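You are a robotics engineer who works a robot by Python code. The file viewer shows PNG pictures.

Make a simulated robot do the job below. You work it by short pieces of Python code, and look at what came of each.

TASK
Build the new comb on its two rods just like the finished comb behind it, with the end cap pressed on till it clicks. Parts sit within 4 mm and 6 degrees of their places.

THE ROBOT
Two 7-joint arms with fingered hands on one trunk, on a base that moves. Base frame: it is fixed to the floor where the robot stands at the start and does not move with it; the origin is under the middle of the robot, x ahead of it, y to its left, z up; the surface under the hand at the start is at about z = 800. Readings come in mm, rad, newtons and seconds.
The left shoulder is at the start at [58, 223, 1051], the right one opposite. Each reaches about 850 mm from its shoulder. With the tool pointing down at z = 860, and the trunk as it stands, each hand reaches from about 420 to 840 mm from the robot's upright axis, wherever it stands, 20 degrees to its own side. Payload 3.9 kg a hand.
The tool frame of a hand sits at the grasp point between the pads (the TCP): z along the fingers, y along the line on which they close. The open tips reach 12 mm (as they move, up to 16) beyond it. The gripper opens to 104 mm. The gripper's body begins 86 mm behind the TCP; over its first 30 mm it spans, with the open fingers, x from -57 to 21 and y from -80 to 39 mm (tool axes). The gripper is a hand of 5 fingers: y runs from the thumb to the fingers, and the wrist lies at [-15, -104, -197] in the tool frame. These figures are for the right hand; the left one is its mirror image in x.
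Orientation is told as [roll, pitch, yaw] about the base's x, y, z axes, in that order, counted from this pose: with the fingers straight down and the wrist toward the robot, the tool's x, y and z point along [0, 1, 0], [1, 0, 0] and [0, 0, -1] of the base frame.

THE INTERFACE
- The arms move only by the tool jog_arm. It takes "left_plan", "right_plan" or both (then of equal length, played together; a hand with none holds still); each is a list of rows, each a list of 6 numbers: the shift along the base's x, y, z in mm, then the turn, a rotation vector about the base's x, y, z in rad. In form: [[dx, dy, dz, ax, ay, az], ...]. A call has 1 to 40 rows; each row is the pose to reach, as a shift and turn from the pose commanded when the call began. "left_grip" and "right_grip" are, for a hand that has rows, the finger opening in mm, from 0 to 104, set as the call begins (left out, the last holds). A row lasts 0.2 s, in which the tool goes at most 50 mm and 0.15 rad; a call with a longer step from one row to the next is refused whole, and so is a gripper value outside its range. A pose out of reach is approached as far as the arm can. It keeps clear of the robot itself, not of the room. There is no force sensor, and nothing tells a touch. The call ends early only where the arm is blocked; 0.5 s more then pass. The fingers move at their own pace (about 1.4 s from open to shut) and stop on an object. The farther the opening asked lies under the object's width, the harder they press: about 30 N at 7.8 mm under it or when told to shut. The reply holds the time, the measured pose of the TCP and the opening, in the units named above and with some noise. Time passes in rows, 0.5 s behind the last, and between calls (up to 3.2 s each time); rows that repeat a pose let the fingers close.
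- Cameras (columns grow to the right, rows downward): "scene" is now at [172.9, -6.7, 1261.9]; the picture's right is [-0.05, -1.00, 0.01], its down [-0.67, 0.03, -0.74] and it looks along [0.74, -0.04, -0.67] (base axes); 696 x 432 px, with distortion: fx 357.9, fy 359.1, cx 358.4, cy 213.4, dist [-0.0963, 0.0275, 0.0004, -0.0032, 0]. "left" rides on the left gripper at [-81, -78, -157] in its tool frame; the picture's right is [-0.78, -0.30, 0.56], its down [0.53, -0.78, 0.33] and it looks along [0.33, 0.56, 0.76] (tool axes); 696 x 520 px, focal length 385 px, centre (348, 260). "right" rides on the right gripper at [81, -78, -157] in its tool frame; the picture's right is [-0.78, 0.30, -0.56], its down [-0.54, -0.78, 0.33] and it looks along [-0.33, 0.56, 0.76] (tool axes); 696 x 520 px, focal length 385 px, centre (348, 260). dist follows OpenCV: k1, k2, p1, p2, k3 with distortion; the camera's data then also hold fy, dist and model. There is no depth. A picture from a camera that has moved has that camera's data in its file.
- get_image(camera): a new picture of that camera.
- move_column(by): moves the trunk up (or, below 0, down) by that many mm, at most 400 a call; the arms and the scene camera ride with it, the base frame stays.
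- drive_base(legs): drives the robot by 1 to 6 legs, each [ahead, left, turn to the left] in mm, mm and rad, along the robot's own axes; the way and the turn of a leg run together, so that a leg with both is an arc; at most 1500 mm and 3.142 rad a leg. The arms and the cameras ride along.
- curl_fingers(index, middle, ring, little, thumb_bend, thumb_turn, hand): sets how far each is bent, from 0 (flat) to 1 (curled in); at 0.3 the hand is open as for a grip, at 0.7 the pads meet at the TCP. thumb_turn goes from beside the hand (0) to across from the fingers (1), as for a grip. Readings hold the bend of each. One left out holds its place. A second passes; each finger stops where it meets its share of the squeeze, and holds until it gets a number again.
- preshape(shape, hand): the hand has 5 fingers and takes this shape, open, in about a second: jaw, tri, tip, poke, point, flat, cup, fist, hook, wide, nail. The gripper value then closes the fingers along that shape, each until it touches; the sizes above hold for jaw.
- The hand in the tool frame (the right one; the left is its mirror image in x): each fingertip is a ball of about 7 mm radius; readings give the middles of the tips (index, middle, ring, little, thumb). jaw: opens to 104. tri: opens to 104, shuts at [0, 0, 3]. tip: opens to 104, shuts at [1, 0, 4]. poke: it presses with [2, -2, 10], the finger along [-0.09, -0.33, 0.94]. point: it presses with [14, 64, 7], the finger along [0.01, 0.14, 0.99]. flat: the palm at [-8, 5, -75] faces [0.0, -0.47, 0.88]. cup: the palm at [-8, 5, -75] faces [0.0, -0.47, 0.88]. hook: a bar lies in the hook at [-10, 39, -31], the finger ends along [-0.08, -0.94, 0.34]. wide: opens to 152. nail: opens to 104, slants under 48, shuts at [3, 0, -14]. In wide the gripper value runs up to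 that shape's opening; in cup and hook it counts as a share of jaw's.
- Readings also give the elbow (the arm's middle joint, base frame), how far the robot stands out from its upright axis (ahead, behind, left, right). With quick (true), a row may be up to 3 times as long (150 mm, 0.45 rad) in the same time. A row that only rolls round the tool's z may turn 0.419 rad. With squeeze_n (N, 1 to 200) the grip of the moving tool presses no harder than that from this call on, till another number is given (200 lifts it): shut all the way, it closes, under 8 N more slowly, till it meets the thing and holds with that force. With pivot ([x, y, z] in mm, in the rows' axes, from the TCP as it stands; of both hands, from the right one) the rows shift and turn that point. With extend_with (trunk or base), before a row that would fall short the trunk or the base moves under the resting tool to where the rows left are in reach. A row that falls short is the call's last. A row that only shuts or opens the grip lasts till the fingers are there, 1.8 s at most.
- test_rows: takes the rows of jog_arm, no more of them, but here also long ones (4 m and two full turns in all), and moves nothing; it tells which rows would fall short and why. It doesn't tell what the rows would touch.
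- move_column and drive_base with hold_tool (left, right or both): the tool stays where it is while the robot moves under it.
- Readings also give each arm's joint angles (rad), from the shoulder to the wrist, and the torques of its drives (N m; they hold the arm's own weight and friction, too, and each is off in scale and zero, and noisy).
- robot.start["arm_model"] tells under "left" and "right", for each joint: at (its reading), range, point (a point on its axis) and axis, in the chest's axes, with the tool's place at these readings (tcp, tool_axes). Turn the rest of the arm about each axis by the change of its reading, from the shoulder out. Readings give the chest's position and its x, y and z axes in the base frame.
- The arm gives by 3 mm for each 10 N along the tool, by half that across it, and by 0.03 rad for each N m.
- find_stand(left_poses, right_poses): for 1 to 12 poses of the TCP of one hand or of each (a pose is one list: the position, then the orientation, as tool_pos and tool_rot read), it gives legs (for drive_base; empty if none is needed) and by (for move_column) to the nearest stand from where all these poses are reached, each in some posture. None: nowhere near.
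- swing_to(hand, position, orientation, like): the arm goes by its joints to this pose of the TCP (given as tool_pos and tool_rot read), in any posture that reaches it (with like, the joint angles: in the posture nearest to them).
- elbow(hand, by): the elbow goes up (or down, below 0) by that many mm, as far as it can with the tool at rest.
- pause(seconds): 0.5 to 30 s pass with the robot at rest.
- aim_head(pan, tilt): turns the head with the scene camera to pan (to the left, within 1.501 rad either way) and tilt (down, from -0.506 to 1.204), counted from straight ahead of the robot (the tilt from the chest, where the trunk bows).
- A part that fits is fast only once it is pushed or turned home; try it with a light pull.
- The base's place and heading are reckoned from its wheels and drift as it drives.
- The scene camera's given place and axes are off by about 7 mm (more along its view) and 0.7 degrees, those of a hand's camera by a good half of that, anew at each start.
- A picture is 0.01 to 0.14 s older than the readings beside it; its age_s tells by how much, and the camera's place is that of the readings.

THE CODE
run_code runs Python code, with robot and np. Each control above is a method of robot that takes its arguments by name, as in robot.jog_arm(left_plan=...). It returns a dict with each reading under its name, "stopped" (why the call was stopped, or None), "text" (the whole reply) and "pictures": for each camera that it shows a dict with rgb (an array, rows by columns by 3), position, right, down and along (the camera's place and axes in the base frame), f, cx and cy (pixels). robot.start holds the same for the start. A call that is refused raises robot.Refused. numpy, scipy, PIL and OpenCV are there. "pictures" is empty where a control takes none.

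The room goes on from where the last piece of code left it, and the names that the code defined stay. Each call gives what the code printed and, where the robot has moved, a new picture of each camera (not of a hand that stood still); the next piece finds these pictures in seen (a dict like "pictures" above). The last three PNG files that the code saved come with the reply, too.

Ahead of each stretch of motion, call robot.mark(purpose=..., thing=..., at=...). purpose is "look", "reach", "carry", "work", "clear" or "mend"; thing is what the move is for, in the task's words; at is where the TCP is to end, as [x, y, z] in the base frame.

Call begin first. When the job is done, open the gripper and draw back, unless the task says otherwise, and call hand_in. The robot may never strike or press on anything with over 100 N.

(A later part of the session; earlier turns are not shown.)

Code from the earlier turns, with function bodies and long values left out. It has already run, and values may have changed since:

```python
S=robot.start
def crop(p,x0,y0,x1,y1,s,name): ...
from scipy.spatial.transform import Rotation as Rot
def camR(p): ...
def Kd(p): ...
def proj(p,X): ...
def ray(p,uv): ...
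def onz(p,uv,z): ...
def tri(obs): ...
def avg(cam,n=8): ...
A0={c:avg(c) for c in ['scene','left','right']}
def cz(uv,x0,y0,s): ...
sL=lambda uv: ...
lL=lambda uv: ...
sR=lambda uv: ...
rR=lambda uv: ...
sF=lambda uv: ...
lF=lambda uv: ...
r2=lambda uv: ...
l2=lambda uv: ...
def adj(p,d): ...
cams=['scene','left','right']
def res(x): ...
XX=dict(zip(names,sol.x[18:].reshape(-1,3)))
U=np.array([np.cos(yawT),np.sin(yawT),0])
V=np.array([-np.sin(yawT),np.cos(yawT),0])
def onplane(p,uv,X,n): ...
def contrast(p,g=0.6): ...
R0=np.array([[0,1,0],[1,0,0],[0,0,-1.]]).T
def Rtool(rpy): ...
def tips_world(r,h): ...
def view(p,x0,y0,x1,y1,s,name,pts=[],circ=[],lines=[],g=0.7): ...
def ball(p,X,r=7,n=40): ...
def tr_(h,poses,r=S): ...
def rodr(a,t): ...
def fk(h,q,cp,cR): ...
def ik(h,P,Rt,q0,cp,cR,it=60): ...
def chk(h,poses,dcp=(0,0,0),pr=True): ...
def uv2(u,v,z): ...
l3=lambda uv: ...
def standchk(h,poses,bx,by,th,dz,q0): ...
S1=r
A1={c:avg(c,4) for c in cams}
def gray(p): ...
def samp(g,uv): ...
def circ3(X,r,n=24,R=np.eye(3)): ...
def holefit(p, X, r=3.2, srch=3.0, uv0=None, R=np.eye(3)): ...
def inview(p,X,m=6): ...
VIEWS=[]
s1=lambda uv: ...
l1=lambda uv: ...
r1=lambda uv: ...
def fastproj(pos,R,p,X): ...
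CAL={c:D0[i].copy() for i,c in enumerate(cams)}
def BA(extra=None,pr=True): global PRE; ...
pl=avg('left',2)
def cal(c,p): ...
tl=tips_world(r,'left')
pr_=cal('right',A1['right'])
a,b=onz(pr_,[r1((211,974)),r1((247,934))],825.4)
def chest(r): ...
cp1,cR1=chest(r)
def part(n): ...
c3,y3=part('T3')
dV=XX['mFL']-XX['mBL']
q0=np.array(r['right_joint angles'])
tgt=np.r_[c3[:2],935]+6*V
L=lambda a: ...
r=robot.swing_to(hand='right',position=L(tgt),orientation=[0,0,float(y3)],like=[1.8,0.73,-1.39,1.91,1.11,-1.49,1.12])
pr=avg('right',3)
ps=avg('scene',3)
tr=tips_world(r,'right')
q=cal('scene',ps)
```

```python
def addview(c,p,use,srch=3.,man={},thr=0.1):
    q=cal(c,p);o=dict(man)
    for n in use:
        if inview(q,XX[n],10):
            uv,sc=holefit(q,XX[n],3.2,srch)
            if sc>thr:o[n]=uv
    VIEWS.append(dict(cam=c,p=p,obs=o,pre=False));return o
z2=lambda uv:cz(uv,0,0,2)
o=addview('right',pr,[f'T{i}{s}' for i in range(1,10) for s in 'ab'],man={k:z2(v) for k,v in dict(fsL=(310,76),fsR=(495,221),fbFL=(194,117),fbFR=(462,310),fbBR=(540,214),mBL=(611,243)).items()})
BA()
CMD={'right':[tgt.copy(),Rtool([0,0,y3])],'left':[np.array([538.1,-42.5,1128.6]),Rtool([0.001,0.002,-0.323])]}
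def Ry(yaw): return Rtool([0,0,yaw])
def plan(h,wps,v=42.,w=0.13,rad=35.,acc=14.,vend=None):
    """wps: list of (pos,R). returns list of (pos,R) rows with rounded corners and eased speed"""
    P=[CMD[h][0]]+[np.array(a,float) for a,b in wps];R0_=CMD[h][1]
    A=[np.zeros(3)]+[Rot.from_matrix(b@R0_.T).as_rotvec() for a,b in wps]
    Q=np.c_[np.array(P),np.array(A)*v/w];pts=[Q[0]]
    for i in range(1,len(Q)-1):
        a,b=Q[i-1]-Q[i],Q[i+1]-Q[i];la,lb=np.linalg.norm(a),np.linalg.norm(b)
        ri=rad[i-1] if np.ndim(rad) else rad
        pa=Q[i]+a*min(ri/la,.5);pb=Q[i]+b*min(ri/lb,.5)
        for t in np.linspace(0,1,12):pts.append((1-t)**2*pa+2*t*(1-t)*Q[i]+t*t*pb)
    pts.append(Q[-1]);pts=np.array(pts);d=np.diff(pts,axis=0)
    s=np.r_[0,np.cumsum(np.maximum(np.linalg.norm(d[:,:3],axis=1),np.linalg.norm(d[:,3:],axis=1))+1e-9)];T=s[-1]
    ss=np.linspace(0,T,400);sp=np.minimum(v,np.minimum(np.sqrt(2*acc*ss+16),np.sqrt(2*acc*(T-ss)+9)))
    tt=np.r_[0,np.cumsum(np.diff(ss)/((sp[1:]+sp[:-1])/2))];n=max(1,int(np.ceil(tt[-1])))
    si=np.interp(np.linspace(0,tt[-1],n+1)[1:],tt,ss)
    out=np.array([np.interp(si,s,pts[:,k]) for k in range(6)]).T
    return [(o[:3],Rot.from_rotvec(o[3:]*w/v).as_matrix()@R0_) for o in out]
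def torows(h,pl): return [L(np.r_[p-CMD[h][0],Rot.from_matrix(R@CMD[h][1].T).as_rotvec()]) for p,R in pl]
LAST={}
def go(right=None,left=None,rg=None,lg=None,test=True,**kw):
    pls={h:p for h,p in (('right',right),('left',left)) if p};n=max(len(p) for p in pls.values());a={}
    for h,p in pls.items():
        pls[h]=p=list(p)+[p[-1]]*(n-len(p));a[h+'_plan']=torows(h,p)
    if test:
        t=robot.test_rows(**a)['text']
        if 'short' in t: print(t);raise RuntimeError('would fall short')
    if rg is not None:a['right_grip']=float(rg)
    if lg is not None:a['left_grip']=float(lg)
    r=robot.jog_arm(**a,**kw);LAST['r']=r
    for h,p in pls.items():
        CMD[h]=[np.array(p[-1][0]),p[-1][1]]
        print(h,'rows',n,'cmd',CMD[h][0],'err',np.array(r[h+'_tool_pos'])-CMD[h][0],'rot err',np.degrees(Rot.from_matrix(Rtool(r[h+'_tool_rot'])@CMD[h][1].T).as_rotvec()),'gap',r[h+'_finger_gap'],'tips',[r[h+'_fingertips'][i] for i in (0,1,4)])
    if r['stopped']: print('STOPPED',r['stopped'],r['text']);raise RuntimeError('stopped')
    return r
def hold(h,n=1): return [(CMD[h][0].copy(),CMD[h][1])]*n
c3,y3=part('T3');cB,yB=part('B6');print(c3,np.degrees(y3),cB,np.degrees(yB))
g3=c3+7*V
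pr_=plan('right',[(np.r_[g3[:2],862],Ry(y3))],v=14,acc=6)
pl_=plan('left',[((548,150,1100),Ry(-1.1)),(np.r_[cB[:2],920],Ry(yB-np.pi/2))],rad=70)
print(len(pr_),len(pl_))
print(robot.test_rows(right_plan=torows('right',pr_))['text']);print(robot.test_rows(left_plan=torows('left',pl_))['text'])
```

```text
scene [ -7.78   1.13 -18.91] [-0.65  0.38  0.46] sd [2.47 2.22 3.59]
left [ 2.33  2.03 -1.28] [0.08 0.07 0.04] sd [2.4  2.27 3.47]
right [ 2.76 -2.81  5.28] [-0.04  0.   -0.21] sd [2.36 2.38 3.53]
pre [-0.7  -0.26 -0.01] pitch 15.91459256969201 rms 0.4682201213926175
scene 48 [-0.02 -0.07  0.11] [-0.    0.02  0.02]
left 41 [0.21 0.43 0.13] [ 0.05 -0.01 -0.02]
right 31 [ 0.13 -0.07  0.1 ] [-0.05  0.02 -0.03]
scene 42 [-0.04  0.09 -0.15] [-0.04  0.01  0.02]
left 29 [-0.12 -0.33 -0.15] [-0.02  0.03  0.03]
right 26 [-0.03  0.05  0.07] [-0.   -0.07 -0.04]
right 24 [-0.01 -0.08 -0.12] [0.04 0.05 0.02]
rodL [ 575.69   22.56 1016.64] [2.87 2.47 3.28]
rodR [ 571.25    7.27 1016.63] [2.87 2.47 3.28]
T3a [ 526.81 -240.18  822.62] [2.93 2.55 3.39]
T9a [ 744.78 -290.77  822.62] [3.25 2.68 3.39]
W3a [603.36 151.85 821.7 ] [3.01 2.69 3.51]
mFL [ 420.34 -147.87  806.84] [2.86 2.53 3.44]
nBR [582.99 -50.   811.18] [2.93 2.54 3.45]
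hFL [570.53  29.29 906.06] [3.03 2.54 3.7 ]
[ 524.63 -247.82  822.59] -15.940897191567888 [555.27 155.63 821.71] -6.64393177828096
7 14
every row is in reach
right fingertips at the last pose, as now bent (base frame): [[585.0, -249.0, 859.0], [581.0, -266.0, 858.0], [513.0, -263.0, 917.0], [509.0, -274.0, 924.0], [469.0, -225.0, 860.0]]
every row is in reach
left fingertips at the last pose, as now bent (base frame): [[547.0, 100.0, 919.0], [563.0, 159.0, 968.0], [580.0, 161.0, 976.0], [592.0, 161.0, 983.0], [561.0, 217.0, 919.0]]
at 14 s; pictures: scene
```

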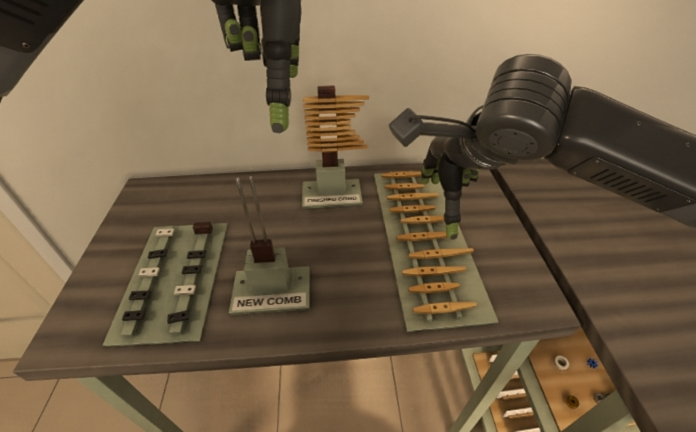

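```python
robot.mark(purpose="reach",thing="tooth 1 (longest) and first dark spacer",at=L(np.r_[g3[:2],825]))
r=go(right=pr_,left=pl_,rg=19,lg=38)
print(r['text'])
pr=avg('right',3);ps=avg('scene',3);pl=avg('left',3)
def show(c,p,r,box,s,name,hands=None,pts=True,lines=[]):
    q=cal(c,p) if 'calibrated' not in p else p;hands=hands or ([c] if c!='scene' else ['left','right']);ls=list(lines)
    for h in hands:
        T=tips_world(r,h);ls+=[ball(q,T[i]) for i in ((0,1,4) if r[h+'_shape']=='tri' else (0,4)) if inview(q,T[i],-20)]
    return view(q,*box,s,name,lines=ls,pts=[proj(q,X)[0] for X in XX.values() if inview(q,X)] if pts else [])
show('right',pr,r,(200,200,460,460),5,'a.png');show('left',pl,r,(0,0,696,520),2,'b.png');show('scene',ps,r,(380,190,500,320),8,'c.png');
```

```text
right rows 14 cmd [ 526.68 -241.13  862.  ] err [-0.18 -0.17  0.9 ] rot err [ 0.39  0.13 -0.27] gap 17.0 tips [[8.7, 16.2, 3.7], [-8.4, 16.3, 3.8], [0.3, -17.5, 2.5]]
left rows 14 cmd [555.27 155.63 920.  ] err [-0.57  2.87  0.7 ] rot err [0.14 0.21 0.22] gap 36.7 tips [[0.1, 26.3, 3.7], [9.2, -4.3, -46.8], [-0.3, -27.2, 2.7]]
time_s: 18.0
left_tool_pos: [554.7, 158.5, 920.7]
left_tool_rot: [-0.004, 0.002, -1.683]
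left_finger_gap: 36.7
left_shape: tip
left_bend: [0.55, 0.93, 0.95, 0.96, 0.56, 1.0]
left_fingertips: [[0.1, 26.3, 3.7], [9.2, -4.3, -46.8], [24.8, -6.8, -55.0], [36.7, -8.1, -62.4], [-0.3, -27.2, 2.7]]
left_joint angles: [1.381, 1.133, -0.888, 1.878, 1.92, -1.435, -0.627]
left_joint torques: [12.06, 2.45, 7.08, -1.75, 0.56, 0.73, 0.28]
left_elbow: [411.9, 487.2, 1007.8]
right_tool_pos: [526.5, -241.3, 862.9]
right_tool_rot: [0.006, 0.004, -0.283]
right_finger_gap: 17.0
right_shape: tri
right_bend: [0.63, 0.63, 0.95, 0.96, 0.64, 1.0]
right_fingertips: [[8.7, 16.2, 3.7], [-8.4, 16.3, 3.8], [-25.1, -6.9, -54.3], [-35.4, -7.9, -61.4], [0.3, -17.5, 2.5]]
right_joint angles: [1.634, 0.754, -1.405, 1.95, 0.951, -1.412, 1.159]
right_joint torques: [15.57, 1.23, 7.55, 0.14, -0.9, 0.27, 0.1]
right_elbow: [210.9, -443.3, 1030.2]
left joints allow a turn about the tool's z of: [2.443, -3.316]
right joints allow a turn about the tool's z of: [2.269, -3.491]
trunk travel left (down, up): [-175.0, 216.0]
robot x, y, heading: [53.0, 63.0, -0.328]
stands out: [601.0, 424.0, 590.0, 500.0]
chest position: [74.4, 59.8, 1055.3]
chest axes: [[0.9342, -0.3139, -0.1693], [0.3184, 0.948, -0.0006], [0.1607, -0.0534, 0.9856]]
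head pan, tilt: [-0.051, 0.565]
at 18 s; pictures: scene, right, left, a.png, b.png, c.png
```

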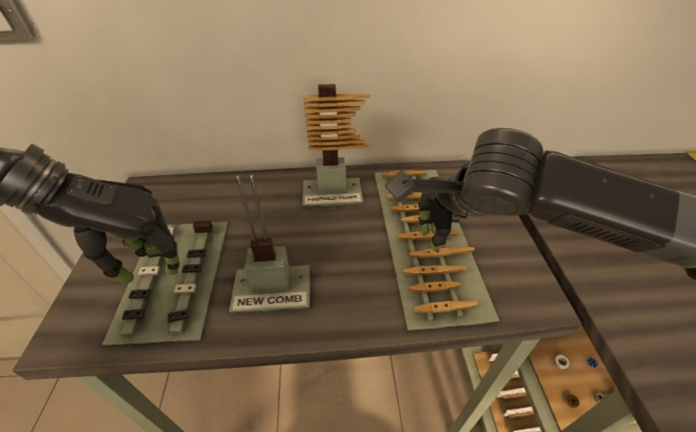

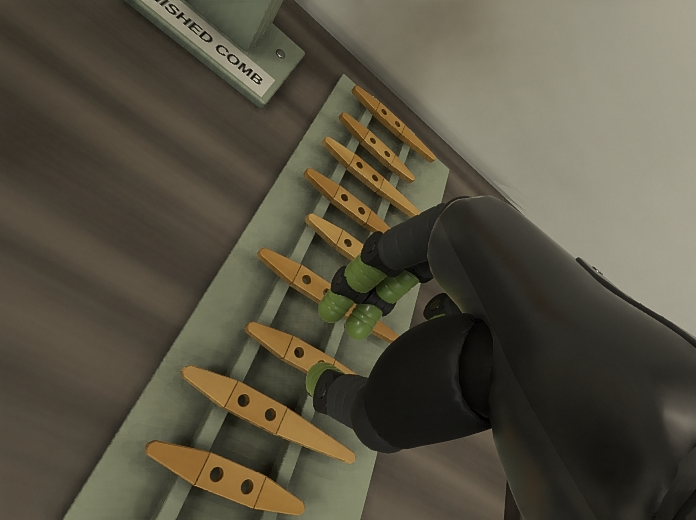

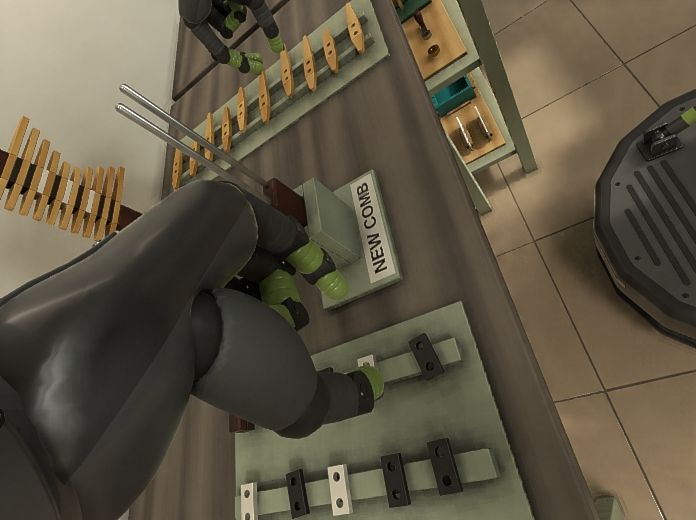

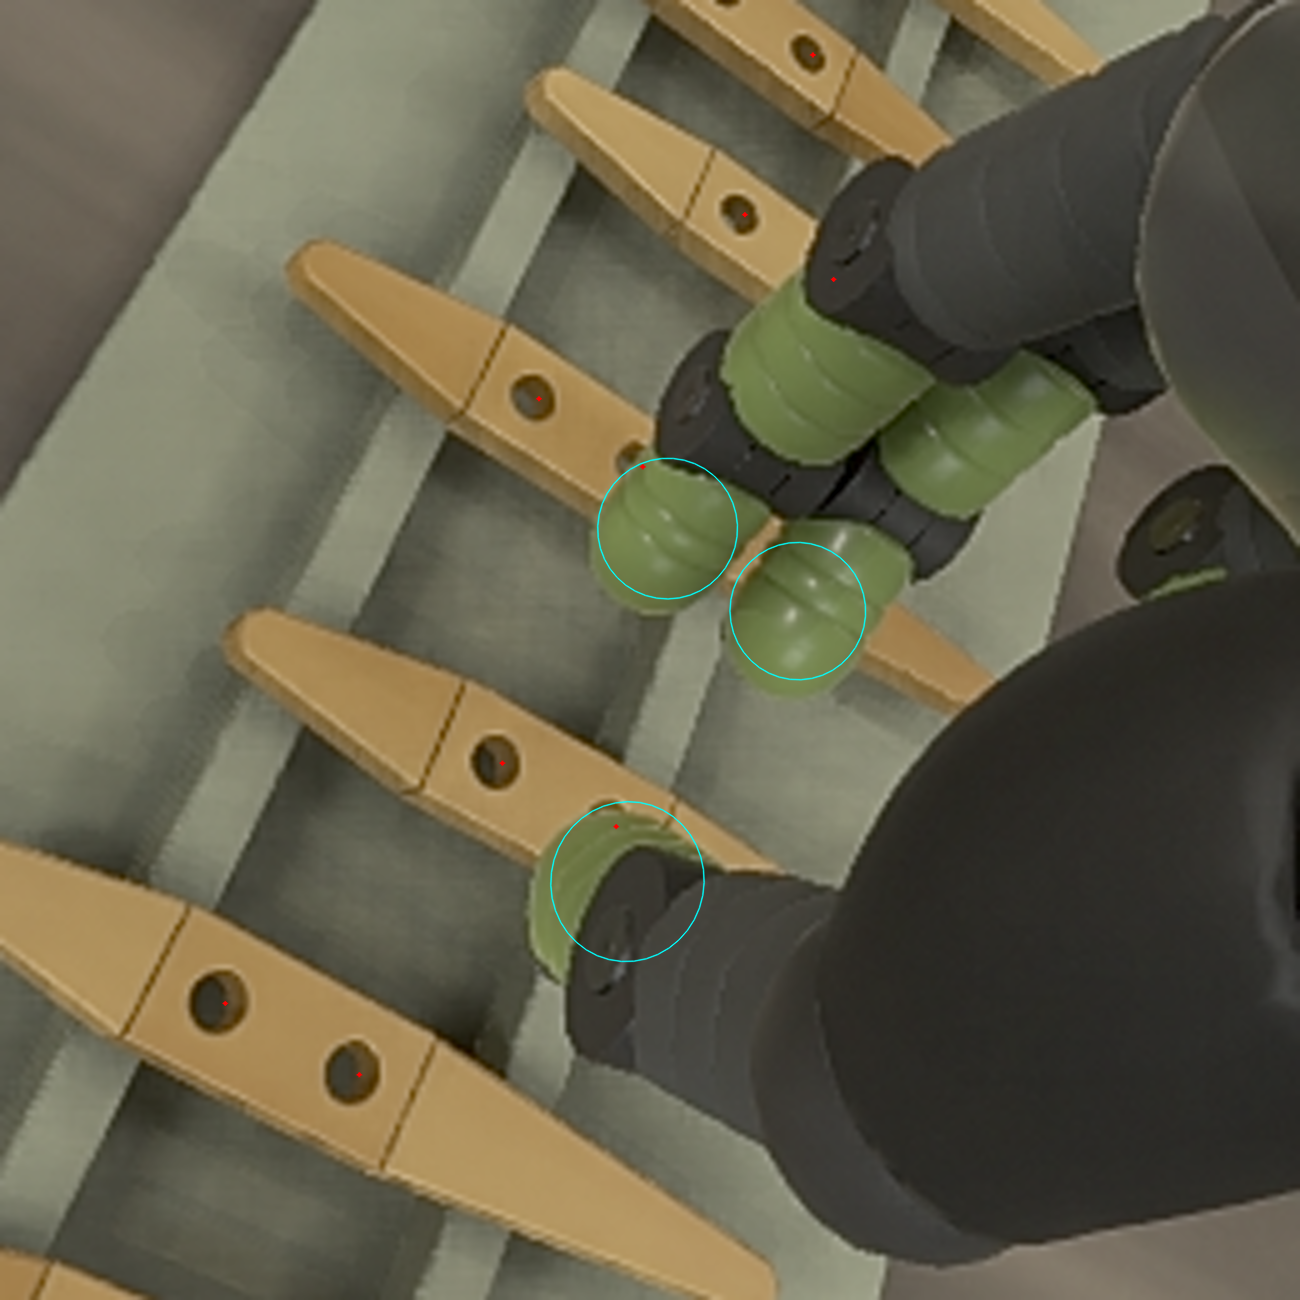

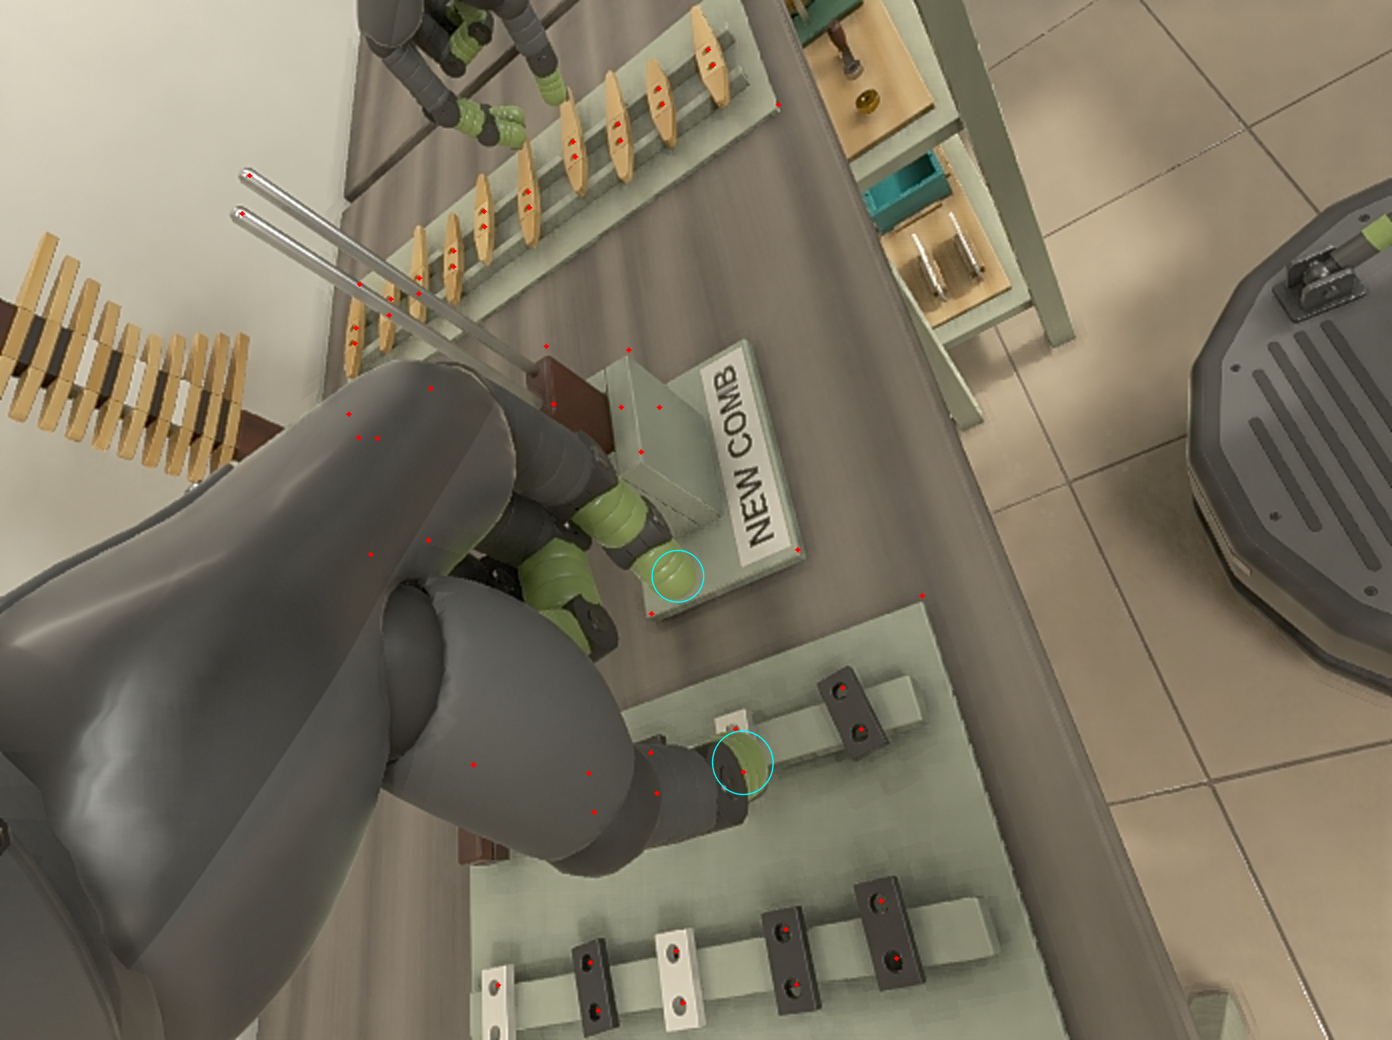

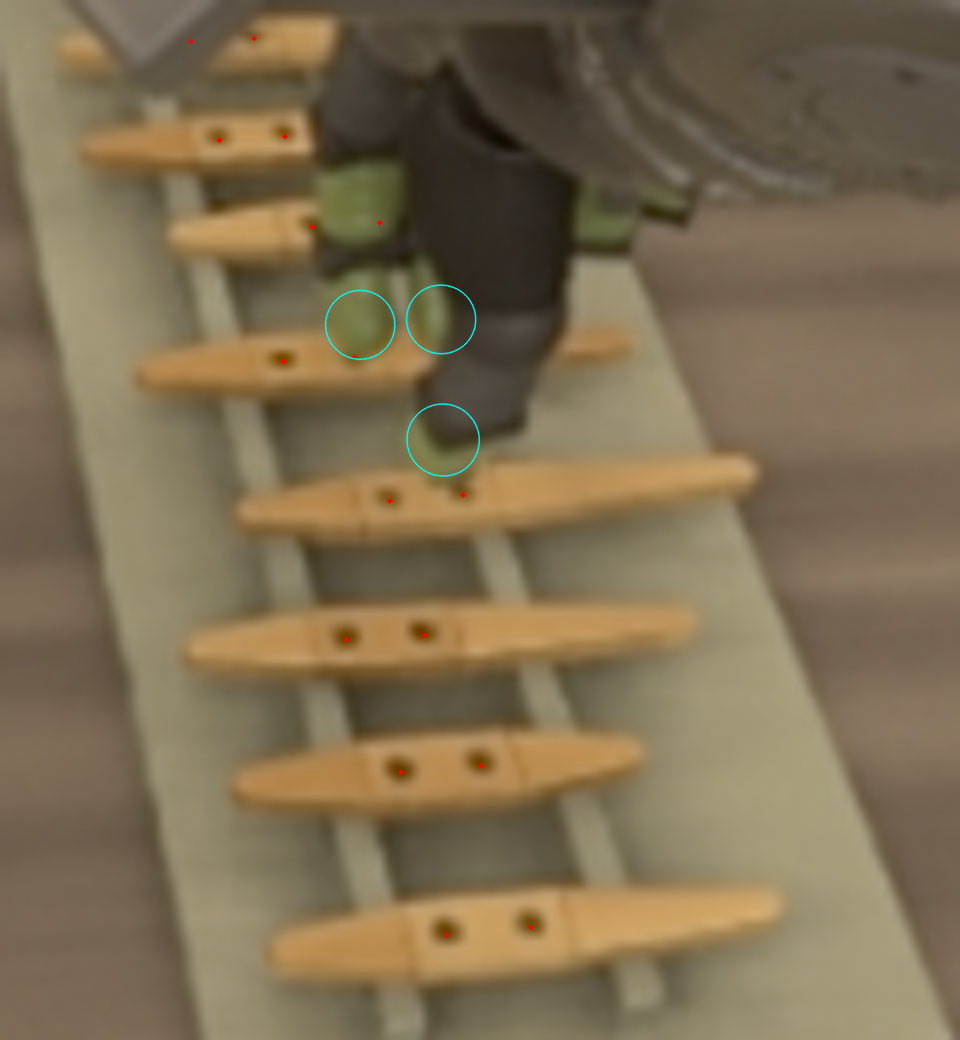

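```python
o=addview('right',pr,['T1a','T1b','T2a','T2b','T3a','T4a','T5a','T6a','T6b','T7a','T7b','T8a','T8b','T9a','T9b'],man={});print(len(o))
vr=VIEWS[-1]
o=addview('left',pl,['B6a','B6b','B3a','B3b','B2a','B2b','W2a','W2b','B1a','B1b','W1a']+[f'T{i}{s}' for i in range(0,6) for s in 'ab'],man={k:z2(v) for k,v in dict(rodL=(240,213),rodR=(247,175),tFR=(921,602),mFL=(776,110),nFL=(798,556),nBL=(648,614)).items()});print(len(o))
vl=VIEWS[-1]
o=addview('scene',ps,[f'T{i}{s}' for i in range(0,3) for s in 'ab']+['W3a','W3b','W2a','W2b','T3a','T4a','T6a']);print(len(o))
vs=VIEWS[-1]
view(cal('left',pl),220,320,480,520,5,'a.png',pts=list(vl['obs'].values()))
view(cal('left',pl),100,65,300,235,6,'b.png',pts=list(vl['obs'].values()))
view(cal('left',pl),190,0,400,110,6,'c.png',pts=list(vl['obs'].values()),lines=[ball(cal('left',pl),tips_world(r,'right')[i]) for i in (0,1,4)])
BA()
```

```text
15
28
13
scene [ -8.     1.1  -18.53] [-0.67  0.34  0.41] sd [1.36 2.06 2.26]
left [ 1.88  1.98 -0.38] [ 0.05  0.14 -0.08] sd [1.61 1.14 2.33]
right [ 2.63 -3.62  6.17] [-0.04  0.03 -0.3 ] sd [1.67 1.46 2.38]
pre [-0.67 -0.   -0.01] pitch 15.935573469584144 rms 0.5119119863335179
scene 48 [-0.01 -0.06  0.22] [0.01 0.01 0.02]
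left 41 [0.22 0.47 0.15] [ 0.04 -0.08  0.02]
right 31 [ 0.1  -0.02  0.09] [-0.04  0.02 -0.04]
scene 42 [-0.05  0.1  -0.02] [-0.02  0.01  0.01]
left 29 [-0.08 -0.29 -0.1 ] [-0.   -0.04  0.06]
right 26 [-0.02  0.12 -0.06] [ 0.02 -0.06 -0.04]
right 24 [-0.2  -0.1  -0.03] [0.05 0.02 0.03]
right 15 [ 0.21 -0.11  0.05] [-0.04  0.03 -0.03]
left 28 [-0.06 -0.05 -0.05] [-0.02  0.23 -0.11]
scene 13 [-0.   -0.03 -0.24] [-0.04  0.01  0.01]
rodL [ 576.32   23.01 1015.82] [0.79 0.79 2.72]
rodR [ 571.98    7.67 1015.81] [0.81 0.8  2.72]
T3a [ 528.04 -240.36  821.45] [1.33 1.13 2.8 ]
T9a [ 746.5  -290.73  821.4 ] [1.62 1.08 2.81]
W3a [603.9  152.31 820.83] [0.9  0.88 2.86]
mFL [ 421.87 -147.96  804.69] [1.25 1.23 2.83]
nBR [584.2  -49.75 809.51] [1.1  0.95 2.85]
hFL [571.25  29.69 905.23] [1.31 0.92 3.21]
at 18 s; pictures: a.png, b.png, c.png
```

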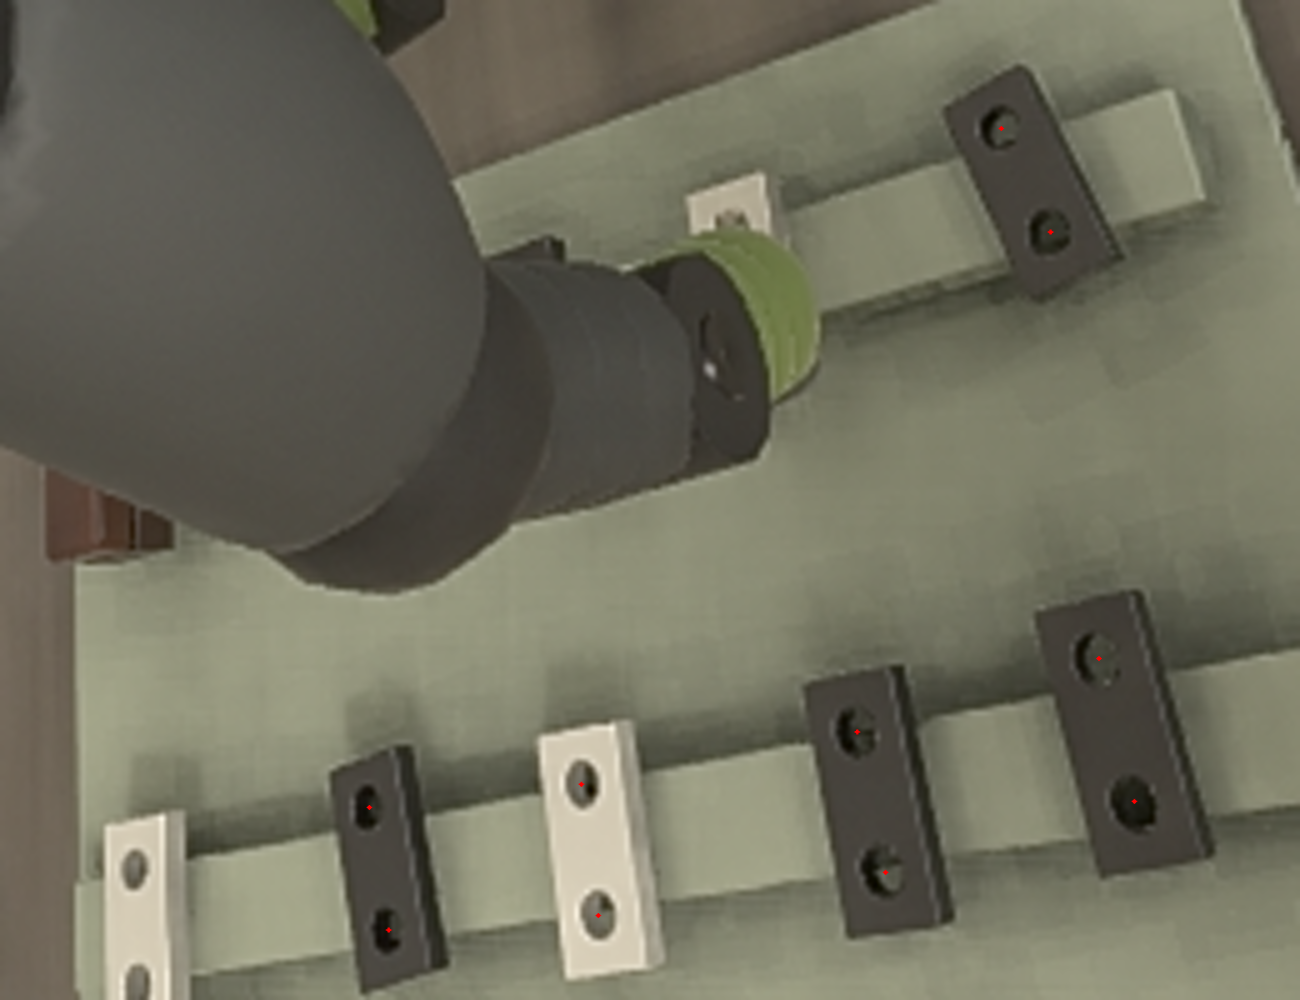

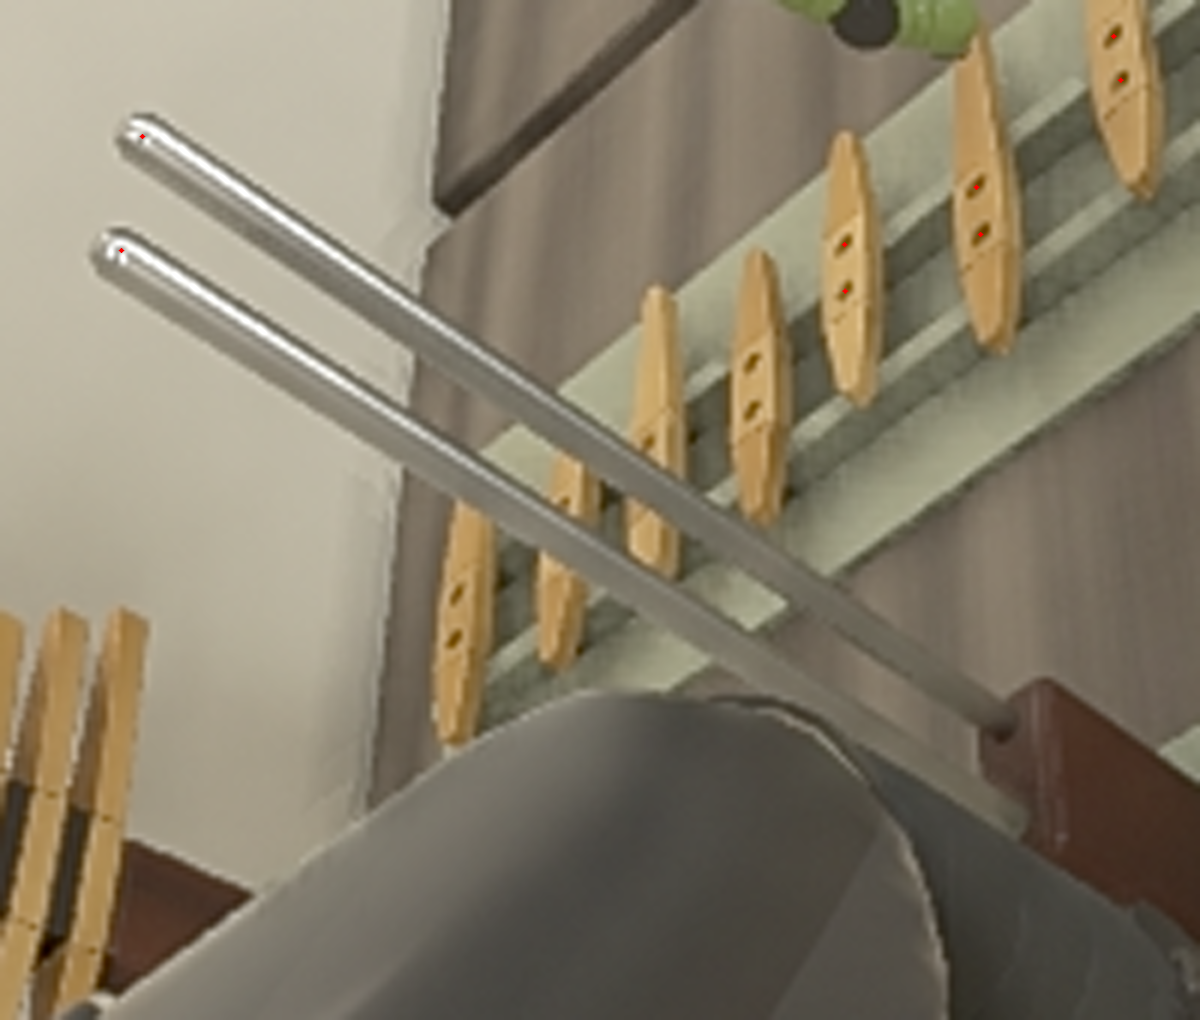

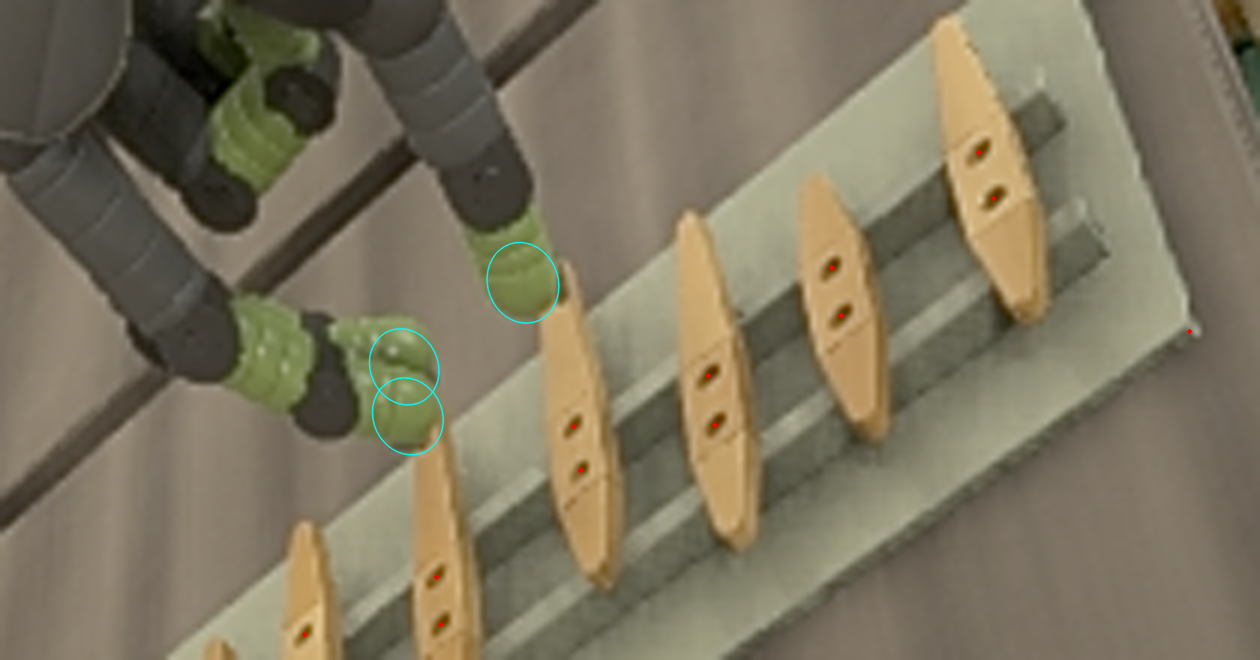

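```python
def camintool(p,r,h):
    R=Rtool(r[h+'_tool_rot']);return R.T@(p['position']-r[h+'_tool_pos']),np.degrees(Rot.from_matrix(R.T@camR(p)).as_rotvec())
for h,lst in (('right',[(A0['right'],S),(A1['right'],S1),(pr,r),(r['pictures']['right'],r)]),('left',[(A0['left'],S),(A1['left'],S1),(pl,r),(r['pictures']['left'],r)])):
    for p,rr in lst:print(h,*camintool(p,rr,h))
print(pr['r'].keys())
print([p['position'] for p in pr['all']])
def spherefit(p,X,sector,r0=6.5):
    pass
q=cal('right',pr);T=tips_world(r,'right')
view(q,305,280,395,350,12,'a.png',lines=[ball(q,T[i],6.5) for i in (0,1,4)])
q=cal('left',pl);T=tips_world(r,'left')
view(q,300,250,370,320,12,'b.png',lines=[ball(q,T[i],6.5) for i in (0,4)])
T=tips_world(r,'right')
view(q,225,20,305,85,14,'c.png',lines=[ball(q,T[i],6.5) for i in (0,1,4)]);
```

```text
Traceback (most recent call last):
  File "code21", line 4, in <module>
    for h,lst in (('right',[(A0['right'],S),(A1['right'],S1),(pr,r),(r['pictures']['right'],r)]),('left',[(A0['left'],S),(A1['left'],S1),(pl,r),(r['pictures']['left'],r)])):
                                                                     ~~~~~~~~~~~~~^^^^^^^^^
KeyError: 'right'
at 18 s; pictures: none, as the robot has not moved
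```

```python
print(r['pictures'].keys(),pr['r'].keys(),seen.keys())
for h,lst in (('right',[(A0['right'],S),(A1['right'],S1),(pr,r)]),('left',[(A0['left'],S),(A1['left'],S1),(pl,r)])):
    for p,rr in lst:print(h,*camintool(p,rr,h))
print([p['position'] for p in pr['all']],seen['right']['position'],[p['age_s'] for p in pr['all']])
print([np.abs(p['rgb'].astype(float)-pr['all'][0]['rgb']).mean() for p in pr['all']])
q=cal('right',pr);T=tips_world(r,'right')
view(q,305,280,395,350,12,'a.png',lines=[ball(q,T[i],6.5) for i in (0,1,4)])
q=cal('left',pl);T=tips_world(r,'left')
view(q,300,250,370,320,12,'b.png',lines=[ball(q,T[i],6.5) for i in (0,4)])
T=tips_world(r,'right')
view(q,225,20,305,85,14,'c.png',lines=[ball(q,T[i],6.5) for i in (0,1,4)]);
```

```text
dict_keys([]) dict_keys(['stopped', 'text', 'taken', 'pictures']) dict_keys(['scene', 'right', 'left'])
right [  81.44  -77.4  -156.78] [-38.56  38.63 143.52]
right [  80.78  -76.87 -157.02] [-38.57  38.17 143.64]
right [  81.69  -77.12 -156.41] [-38.5   38.46 143.45]
left [ -82.06  -76.87 -157.29] [ -38.59  -38.48 -143.74]
left [ -81.65  -78.38 -156.37] [ -38.77  -38.51 -143.52]
left [ -80.24  -77.19 -158.13] [ -38.69  -38.53 -143.39]
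[array([ 475.6, -142.4, 1020.1]), array([ 475.6, -142.4, 1020.1]), array([ 475.6, -142.4, 1020.1])] [ 475.6 -142.4 1020.1] [0.016, 0.016, 0.016]
[np.float64(0.0), np.float64(4.740256594459181), np.float64(1.2639109932213382)]
at 18 s; pictures: a.png, b.png, c.png
```

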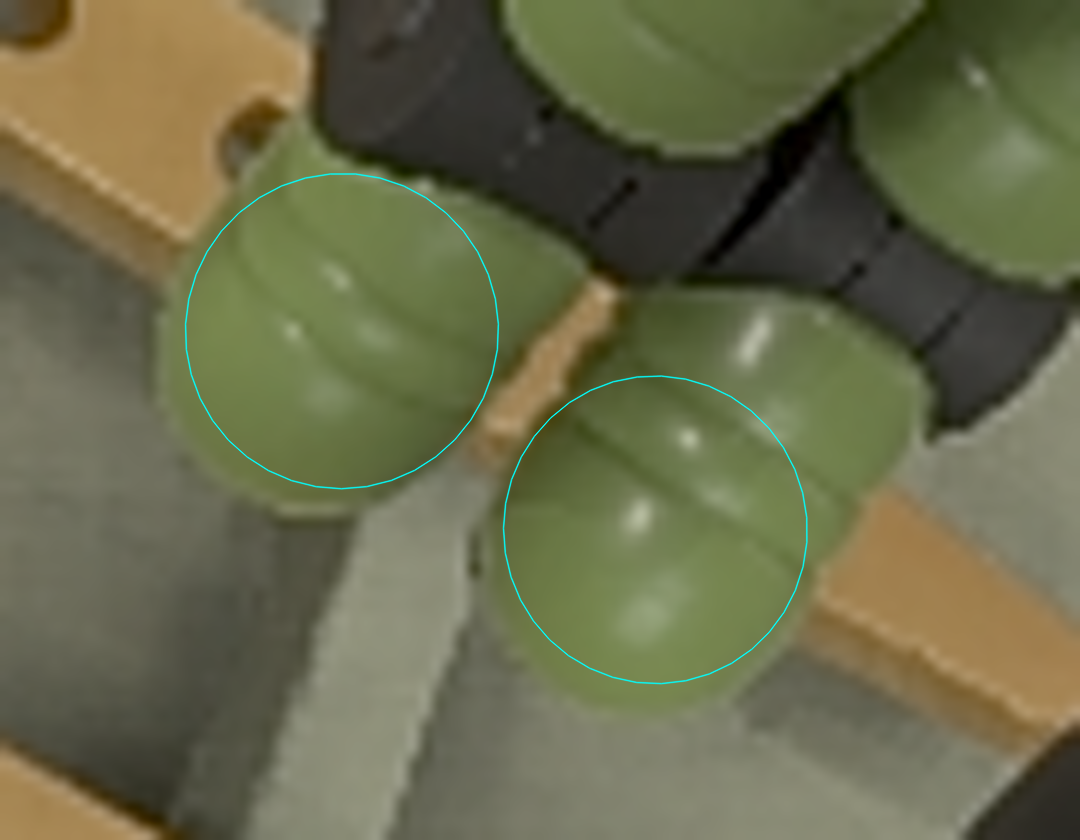

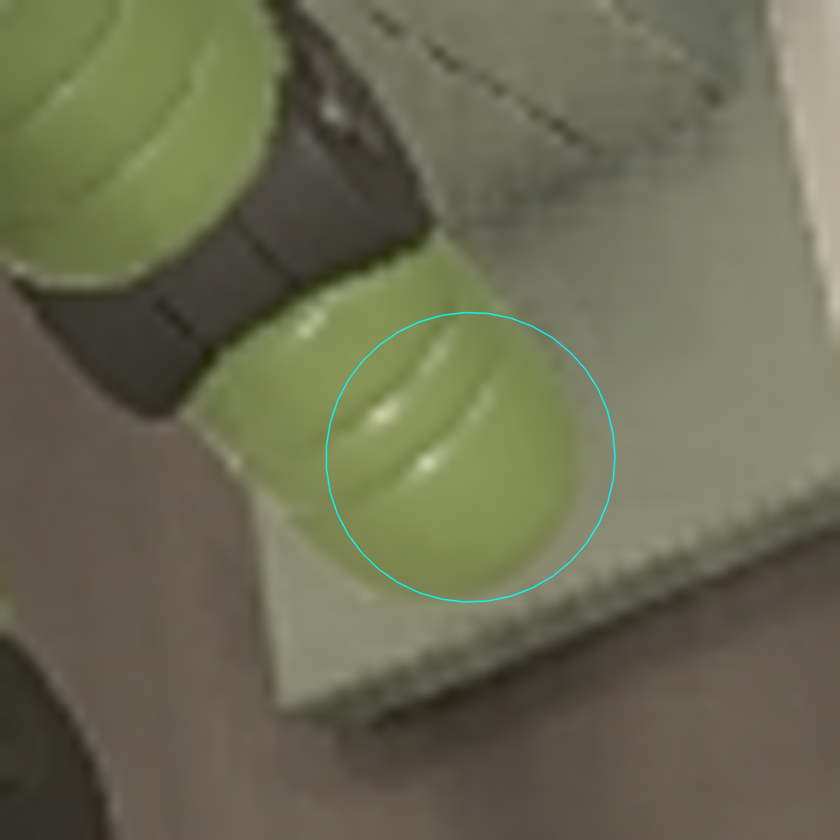

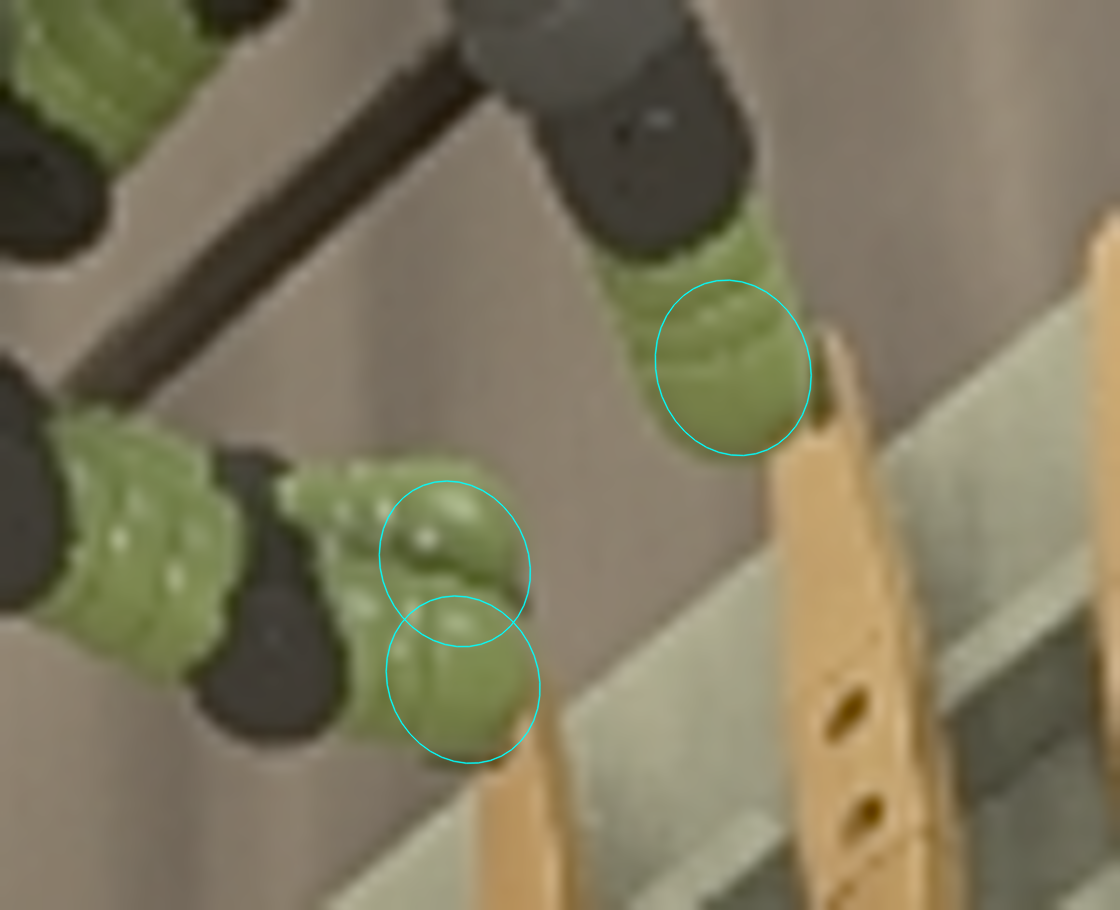

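```python
mp=np.array([81.2,-77.5,-156.9]);mr=np.radians([-38.6,38.5,143.58])
MOUNT={'right':(mp,Rot.from_rotvec(mr).as_matrix()),'left':(mp*[-1,1,1],Rot.from_rotvec(mr*[1,-1,-1]).as_matrix())}
def toolfromcam(h,p):
    R=camR(p)@MOUNT[h][1].T;return p['position']-R@MOUNT[h][0],R
def tipsW(h,p,r):
    P,R=toolfromcam(h,p);return P+np.array(r[h+'_fingertips'])@R.T
for h,p in (('right',pr),('left',pl)):
    P,R=toolfromcam(h,p);print(h,P-CMD[h][0],np.degrees(Rot.from_matrix(R@CMD[h][1].T).as_rotvec()))
TR,TL=tipsW('right',pr,r),tipsW('left',pl,r)
FIX=[(vr,TR[0],cz((314,358),305,280,12),1.0),(vr,TR[1],cz((640,558),305,280,12),1.0),(vl,TL[0],cz((437,457),300,250,12),1.0),
     (vl,TR[4],cz((727,372),225,20,14),.6),(vl,TR[0],cz((460,682),225,20,14),.6),(vs,TR[0],cz((356,320),380,190,8),.7)]
def extra(D,X,ix):
    out=[]
    for v,P,uv,s in FIX:
        d=D[cams.index(v['cam'])]+v['d']*(0 if s==1.0 else 1);R=v['R']@Rot.from_rotvec(d[3:]).as_matrix();pos=v['p']['position']+v['R']@d[:3]
        out.append((fastproj(pos,R,v['p'],P[None])[0]-uv)/s)
    return np.concatenate(out)
BA(extra);BA(extra,pr=False);print(extra(np.array([CAL[c] for c in cams]),None,None))
def calv(v): 
    q=adj(v['p'],CAL[v['cam']]+v['d']);q['calibrated']=1;return q
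q=calv(vr)
c3,y3=part('T3');print(c3,np.degrees(y3))
a5=lambda uv:cz(uv,200,200,5)
zt=c3[2]
print('width',np.linalg.norm(np.subtract(*onz(q,[a5((128,1024)),a5((189,907))],zt))),np.linalg.norm(np.subtract(*onz(q,[a5((384,1160)),a5((435,1040))],zt))))
print('mid len',np.linalg.norm(np.subtract(*onz(q,[a5((189,907)),a5((435,1040))],zt))))
print('hole',np.linalg.norm(np.subtract(*onz(q,[a5((188,1001)),a5((248,1001))],zt))),np.linalg.norm(np.subtract(*onz(q,[a5((218,969)),a5((218,1034))],zt))))
yawT=np.radians(-16.3);U=np.array([np.cos(yawT),np.sin(yawT),0]);V=np.array([-np.sin(yawT),np.cos(yawT),0])
for uv in [(212,905),(297,716),(345,621),(445,438),(625,755),(672,778),(510,1068),(570,1093),(640,715),(710,680)]:
    X=onz(q,a5(uv),zt-5.5)[0];print(uv,round(X@V,1))
print([round(part(f'T{i}')[0]@V,1) for i in range(10)],[round(part(f'T{i}')[0]@U,1) for i in range(10)])
print([round(np.degrees(part(f'T{i}')[1]),1) for i in range(10)])
```

```text
right [0.45 0.38 0.34] [ 0.41  0.17 -0.12]
left [0.46 2.15 2.14] [0.09 0.1  0.08]
scene [ -7.79   0.78 -17.36] [-0.69  0.32  0.32] sd [1.02 0.83 1.02]
left [1.65 1.66 0.41] [ 0.04  0.09 -0.18] sd [0.58 0.53 0.96]
right [ 2.68 -4.98  6.89] [ 0.02  0.04 -0.4 ] sd [0.51 0.52 1.06]
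pre [-0.7   0.53 -0.01] pitch 15.929483199803295 rms 0.5138591025512407
scene 48 [-0.06 -0.09  0.18] [ 0.04 -0.01  0.01]
left 41 [0.28 0.47 0.21] [ 0.03 -0.06  0.  ]
right 31 [0.11 0.01 0.1 ] [-0.07  0.02 -0.04]
scene 42 [-0.07  0.03  0.02] [ 0.03 -0.02 -0.  ]
left 29 [-0.06 -0.35 -0.01] [-0.   -0.03  0.04]
right 26 [-0.    0.1  -0.01] [ 0.01 -0.05 -0.04]
right 24 [-0.19  0.06 -0.1 ] [0.03 0.02 0.02]
right 15 [ 0.24  0.06 -0.01] [-0.07  0.03 -0.04]
left 28 [-0.11  0.08 -0.16] [-0.08  0.2  -0.09]
scene 13 [-0.04 -0.09 -0.21] [ 0.01 -0.02  0.  ]
rodL [ 577.     22.89 1015.69] [0.54 0.53 0.89]
rodR [ 572.7     7.55 1015.68] [0.54 0.54 0.88]
T3a [ 529.47 -240.54  821.5 ] [0.64 0.71 1.09]
T9a [ 748.   -290.54  821.45] [1.01 0.8  1.09]
W3a [604.41 151.98 820.79] [0.77 0.67 1.16]
mFL [ 423.18 -148.37  804.72] [0.66 0.77 1.14]
nBR [585.22 -49.96 809.49] [0.73 0.65 1.17]
hFL [571.99  29.47 905.18] [1.15 0.7  1.89]
[ 0.42 -0.39 -0.61 -0.6   0.06  0.06  0.43 -0.65 -0.06 -0.46  0.76  1.34]
[ 527.12 -248.09  821.7 ] -15.751461597963427
width 11.981197835678067 12.377404237425383
mid len 29.984528319219706
hole 6.079616769018002 6.053100030310504
(212, 905) -61.5
(297, 716) -60.9
(345, 621) -61.0
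(445, 438) -62.3
(625, 755) -99.4
(672, 778) -106.4
(510, 1068) -99.7
(570, 1093) -107.7
(640, 715) -99.4
(710, 680) -106.7
[np.float64(-76.0), np.float64(-76.1), np.float64(-72.9), np.float64(-90.2), np.float64(-76.4), np.float64(-92.2), np.float64(-76.6), np.float64(-76.7), np.float64(-78.5), np.float64(-76.9)] [np.float64(471.5), np.float64(507.8), np.float64(540.3), np.float64(575.6), np.float64(617.2), np.float64(658.7), np.float64(690.0), np.float64(726.5), np.float64(758.9), np.float64(799.2)]
[np.float64(-16.3), np.float64(-16.4), np.float64(-18.0), np.float64(-15.8), np.float64(-16.4), np.float64(-16.7), np.float64(-16.7), np.float64(-16.8), np.float64(-19.8), np.float64(-16.6)]
at 18 s; pictures: none, as the robot has not moved
```

```python
g3=c3+7*V+0.3*U;g3[2]=821.7
robot.mark(purpose="reach",thing="tooth 1 (longest)",at=L(g3))
r=go(right=plan('right',[(g3+[0,0,20],Ry(y3)),(g3,Ry(y3))],v=12,acc=5))
pr=avg('right',2);ps=avg('scene',2);pl=avg('left',2)
P,R=toolfromcam('right',pr);print(P-CMD['right'][0],np.degrees(Rot.from_matrix(R@CMD['right'][1].T).as_rotvec()))
show('right',pr,r,(260,250,440,430),7,'a.png');show('left',pl,r,(220,20,350,130),9,'b.png',hands=['right']);show('scene',ps,r,(380,200,500,320),8,'c.png');
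```

```text
right rows 5 cmd [ 529.37 -241.46  821.7 ] err [-0.07 -0.54  0.  ] rot err [ 0.19 -0.17  0.17] gap 17.1 tips [[8.7, 16.2, 3.7], [-8.4, 16.3, 3.8], [0.3, -17.5, 2.5]]
[-0.02 -1.3  -0.33] [ 0.18 -0.19  0.16]
at 20 s; pictures: scene, right, a.png, b.png, c.png
```

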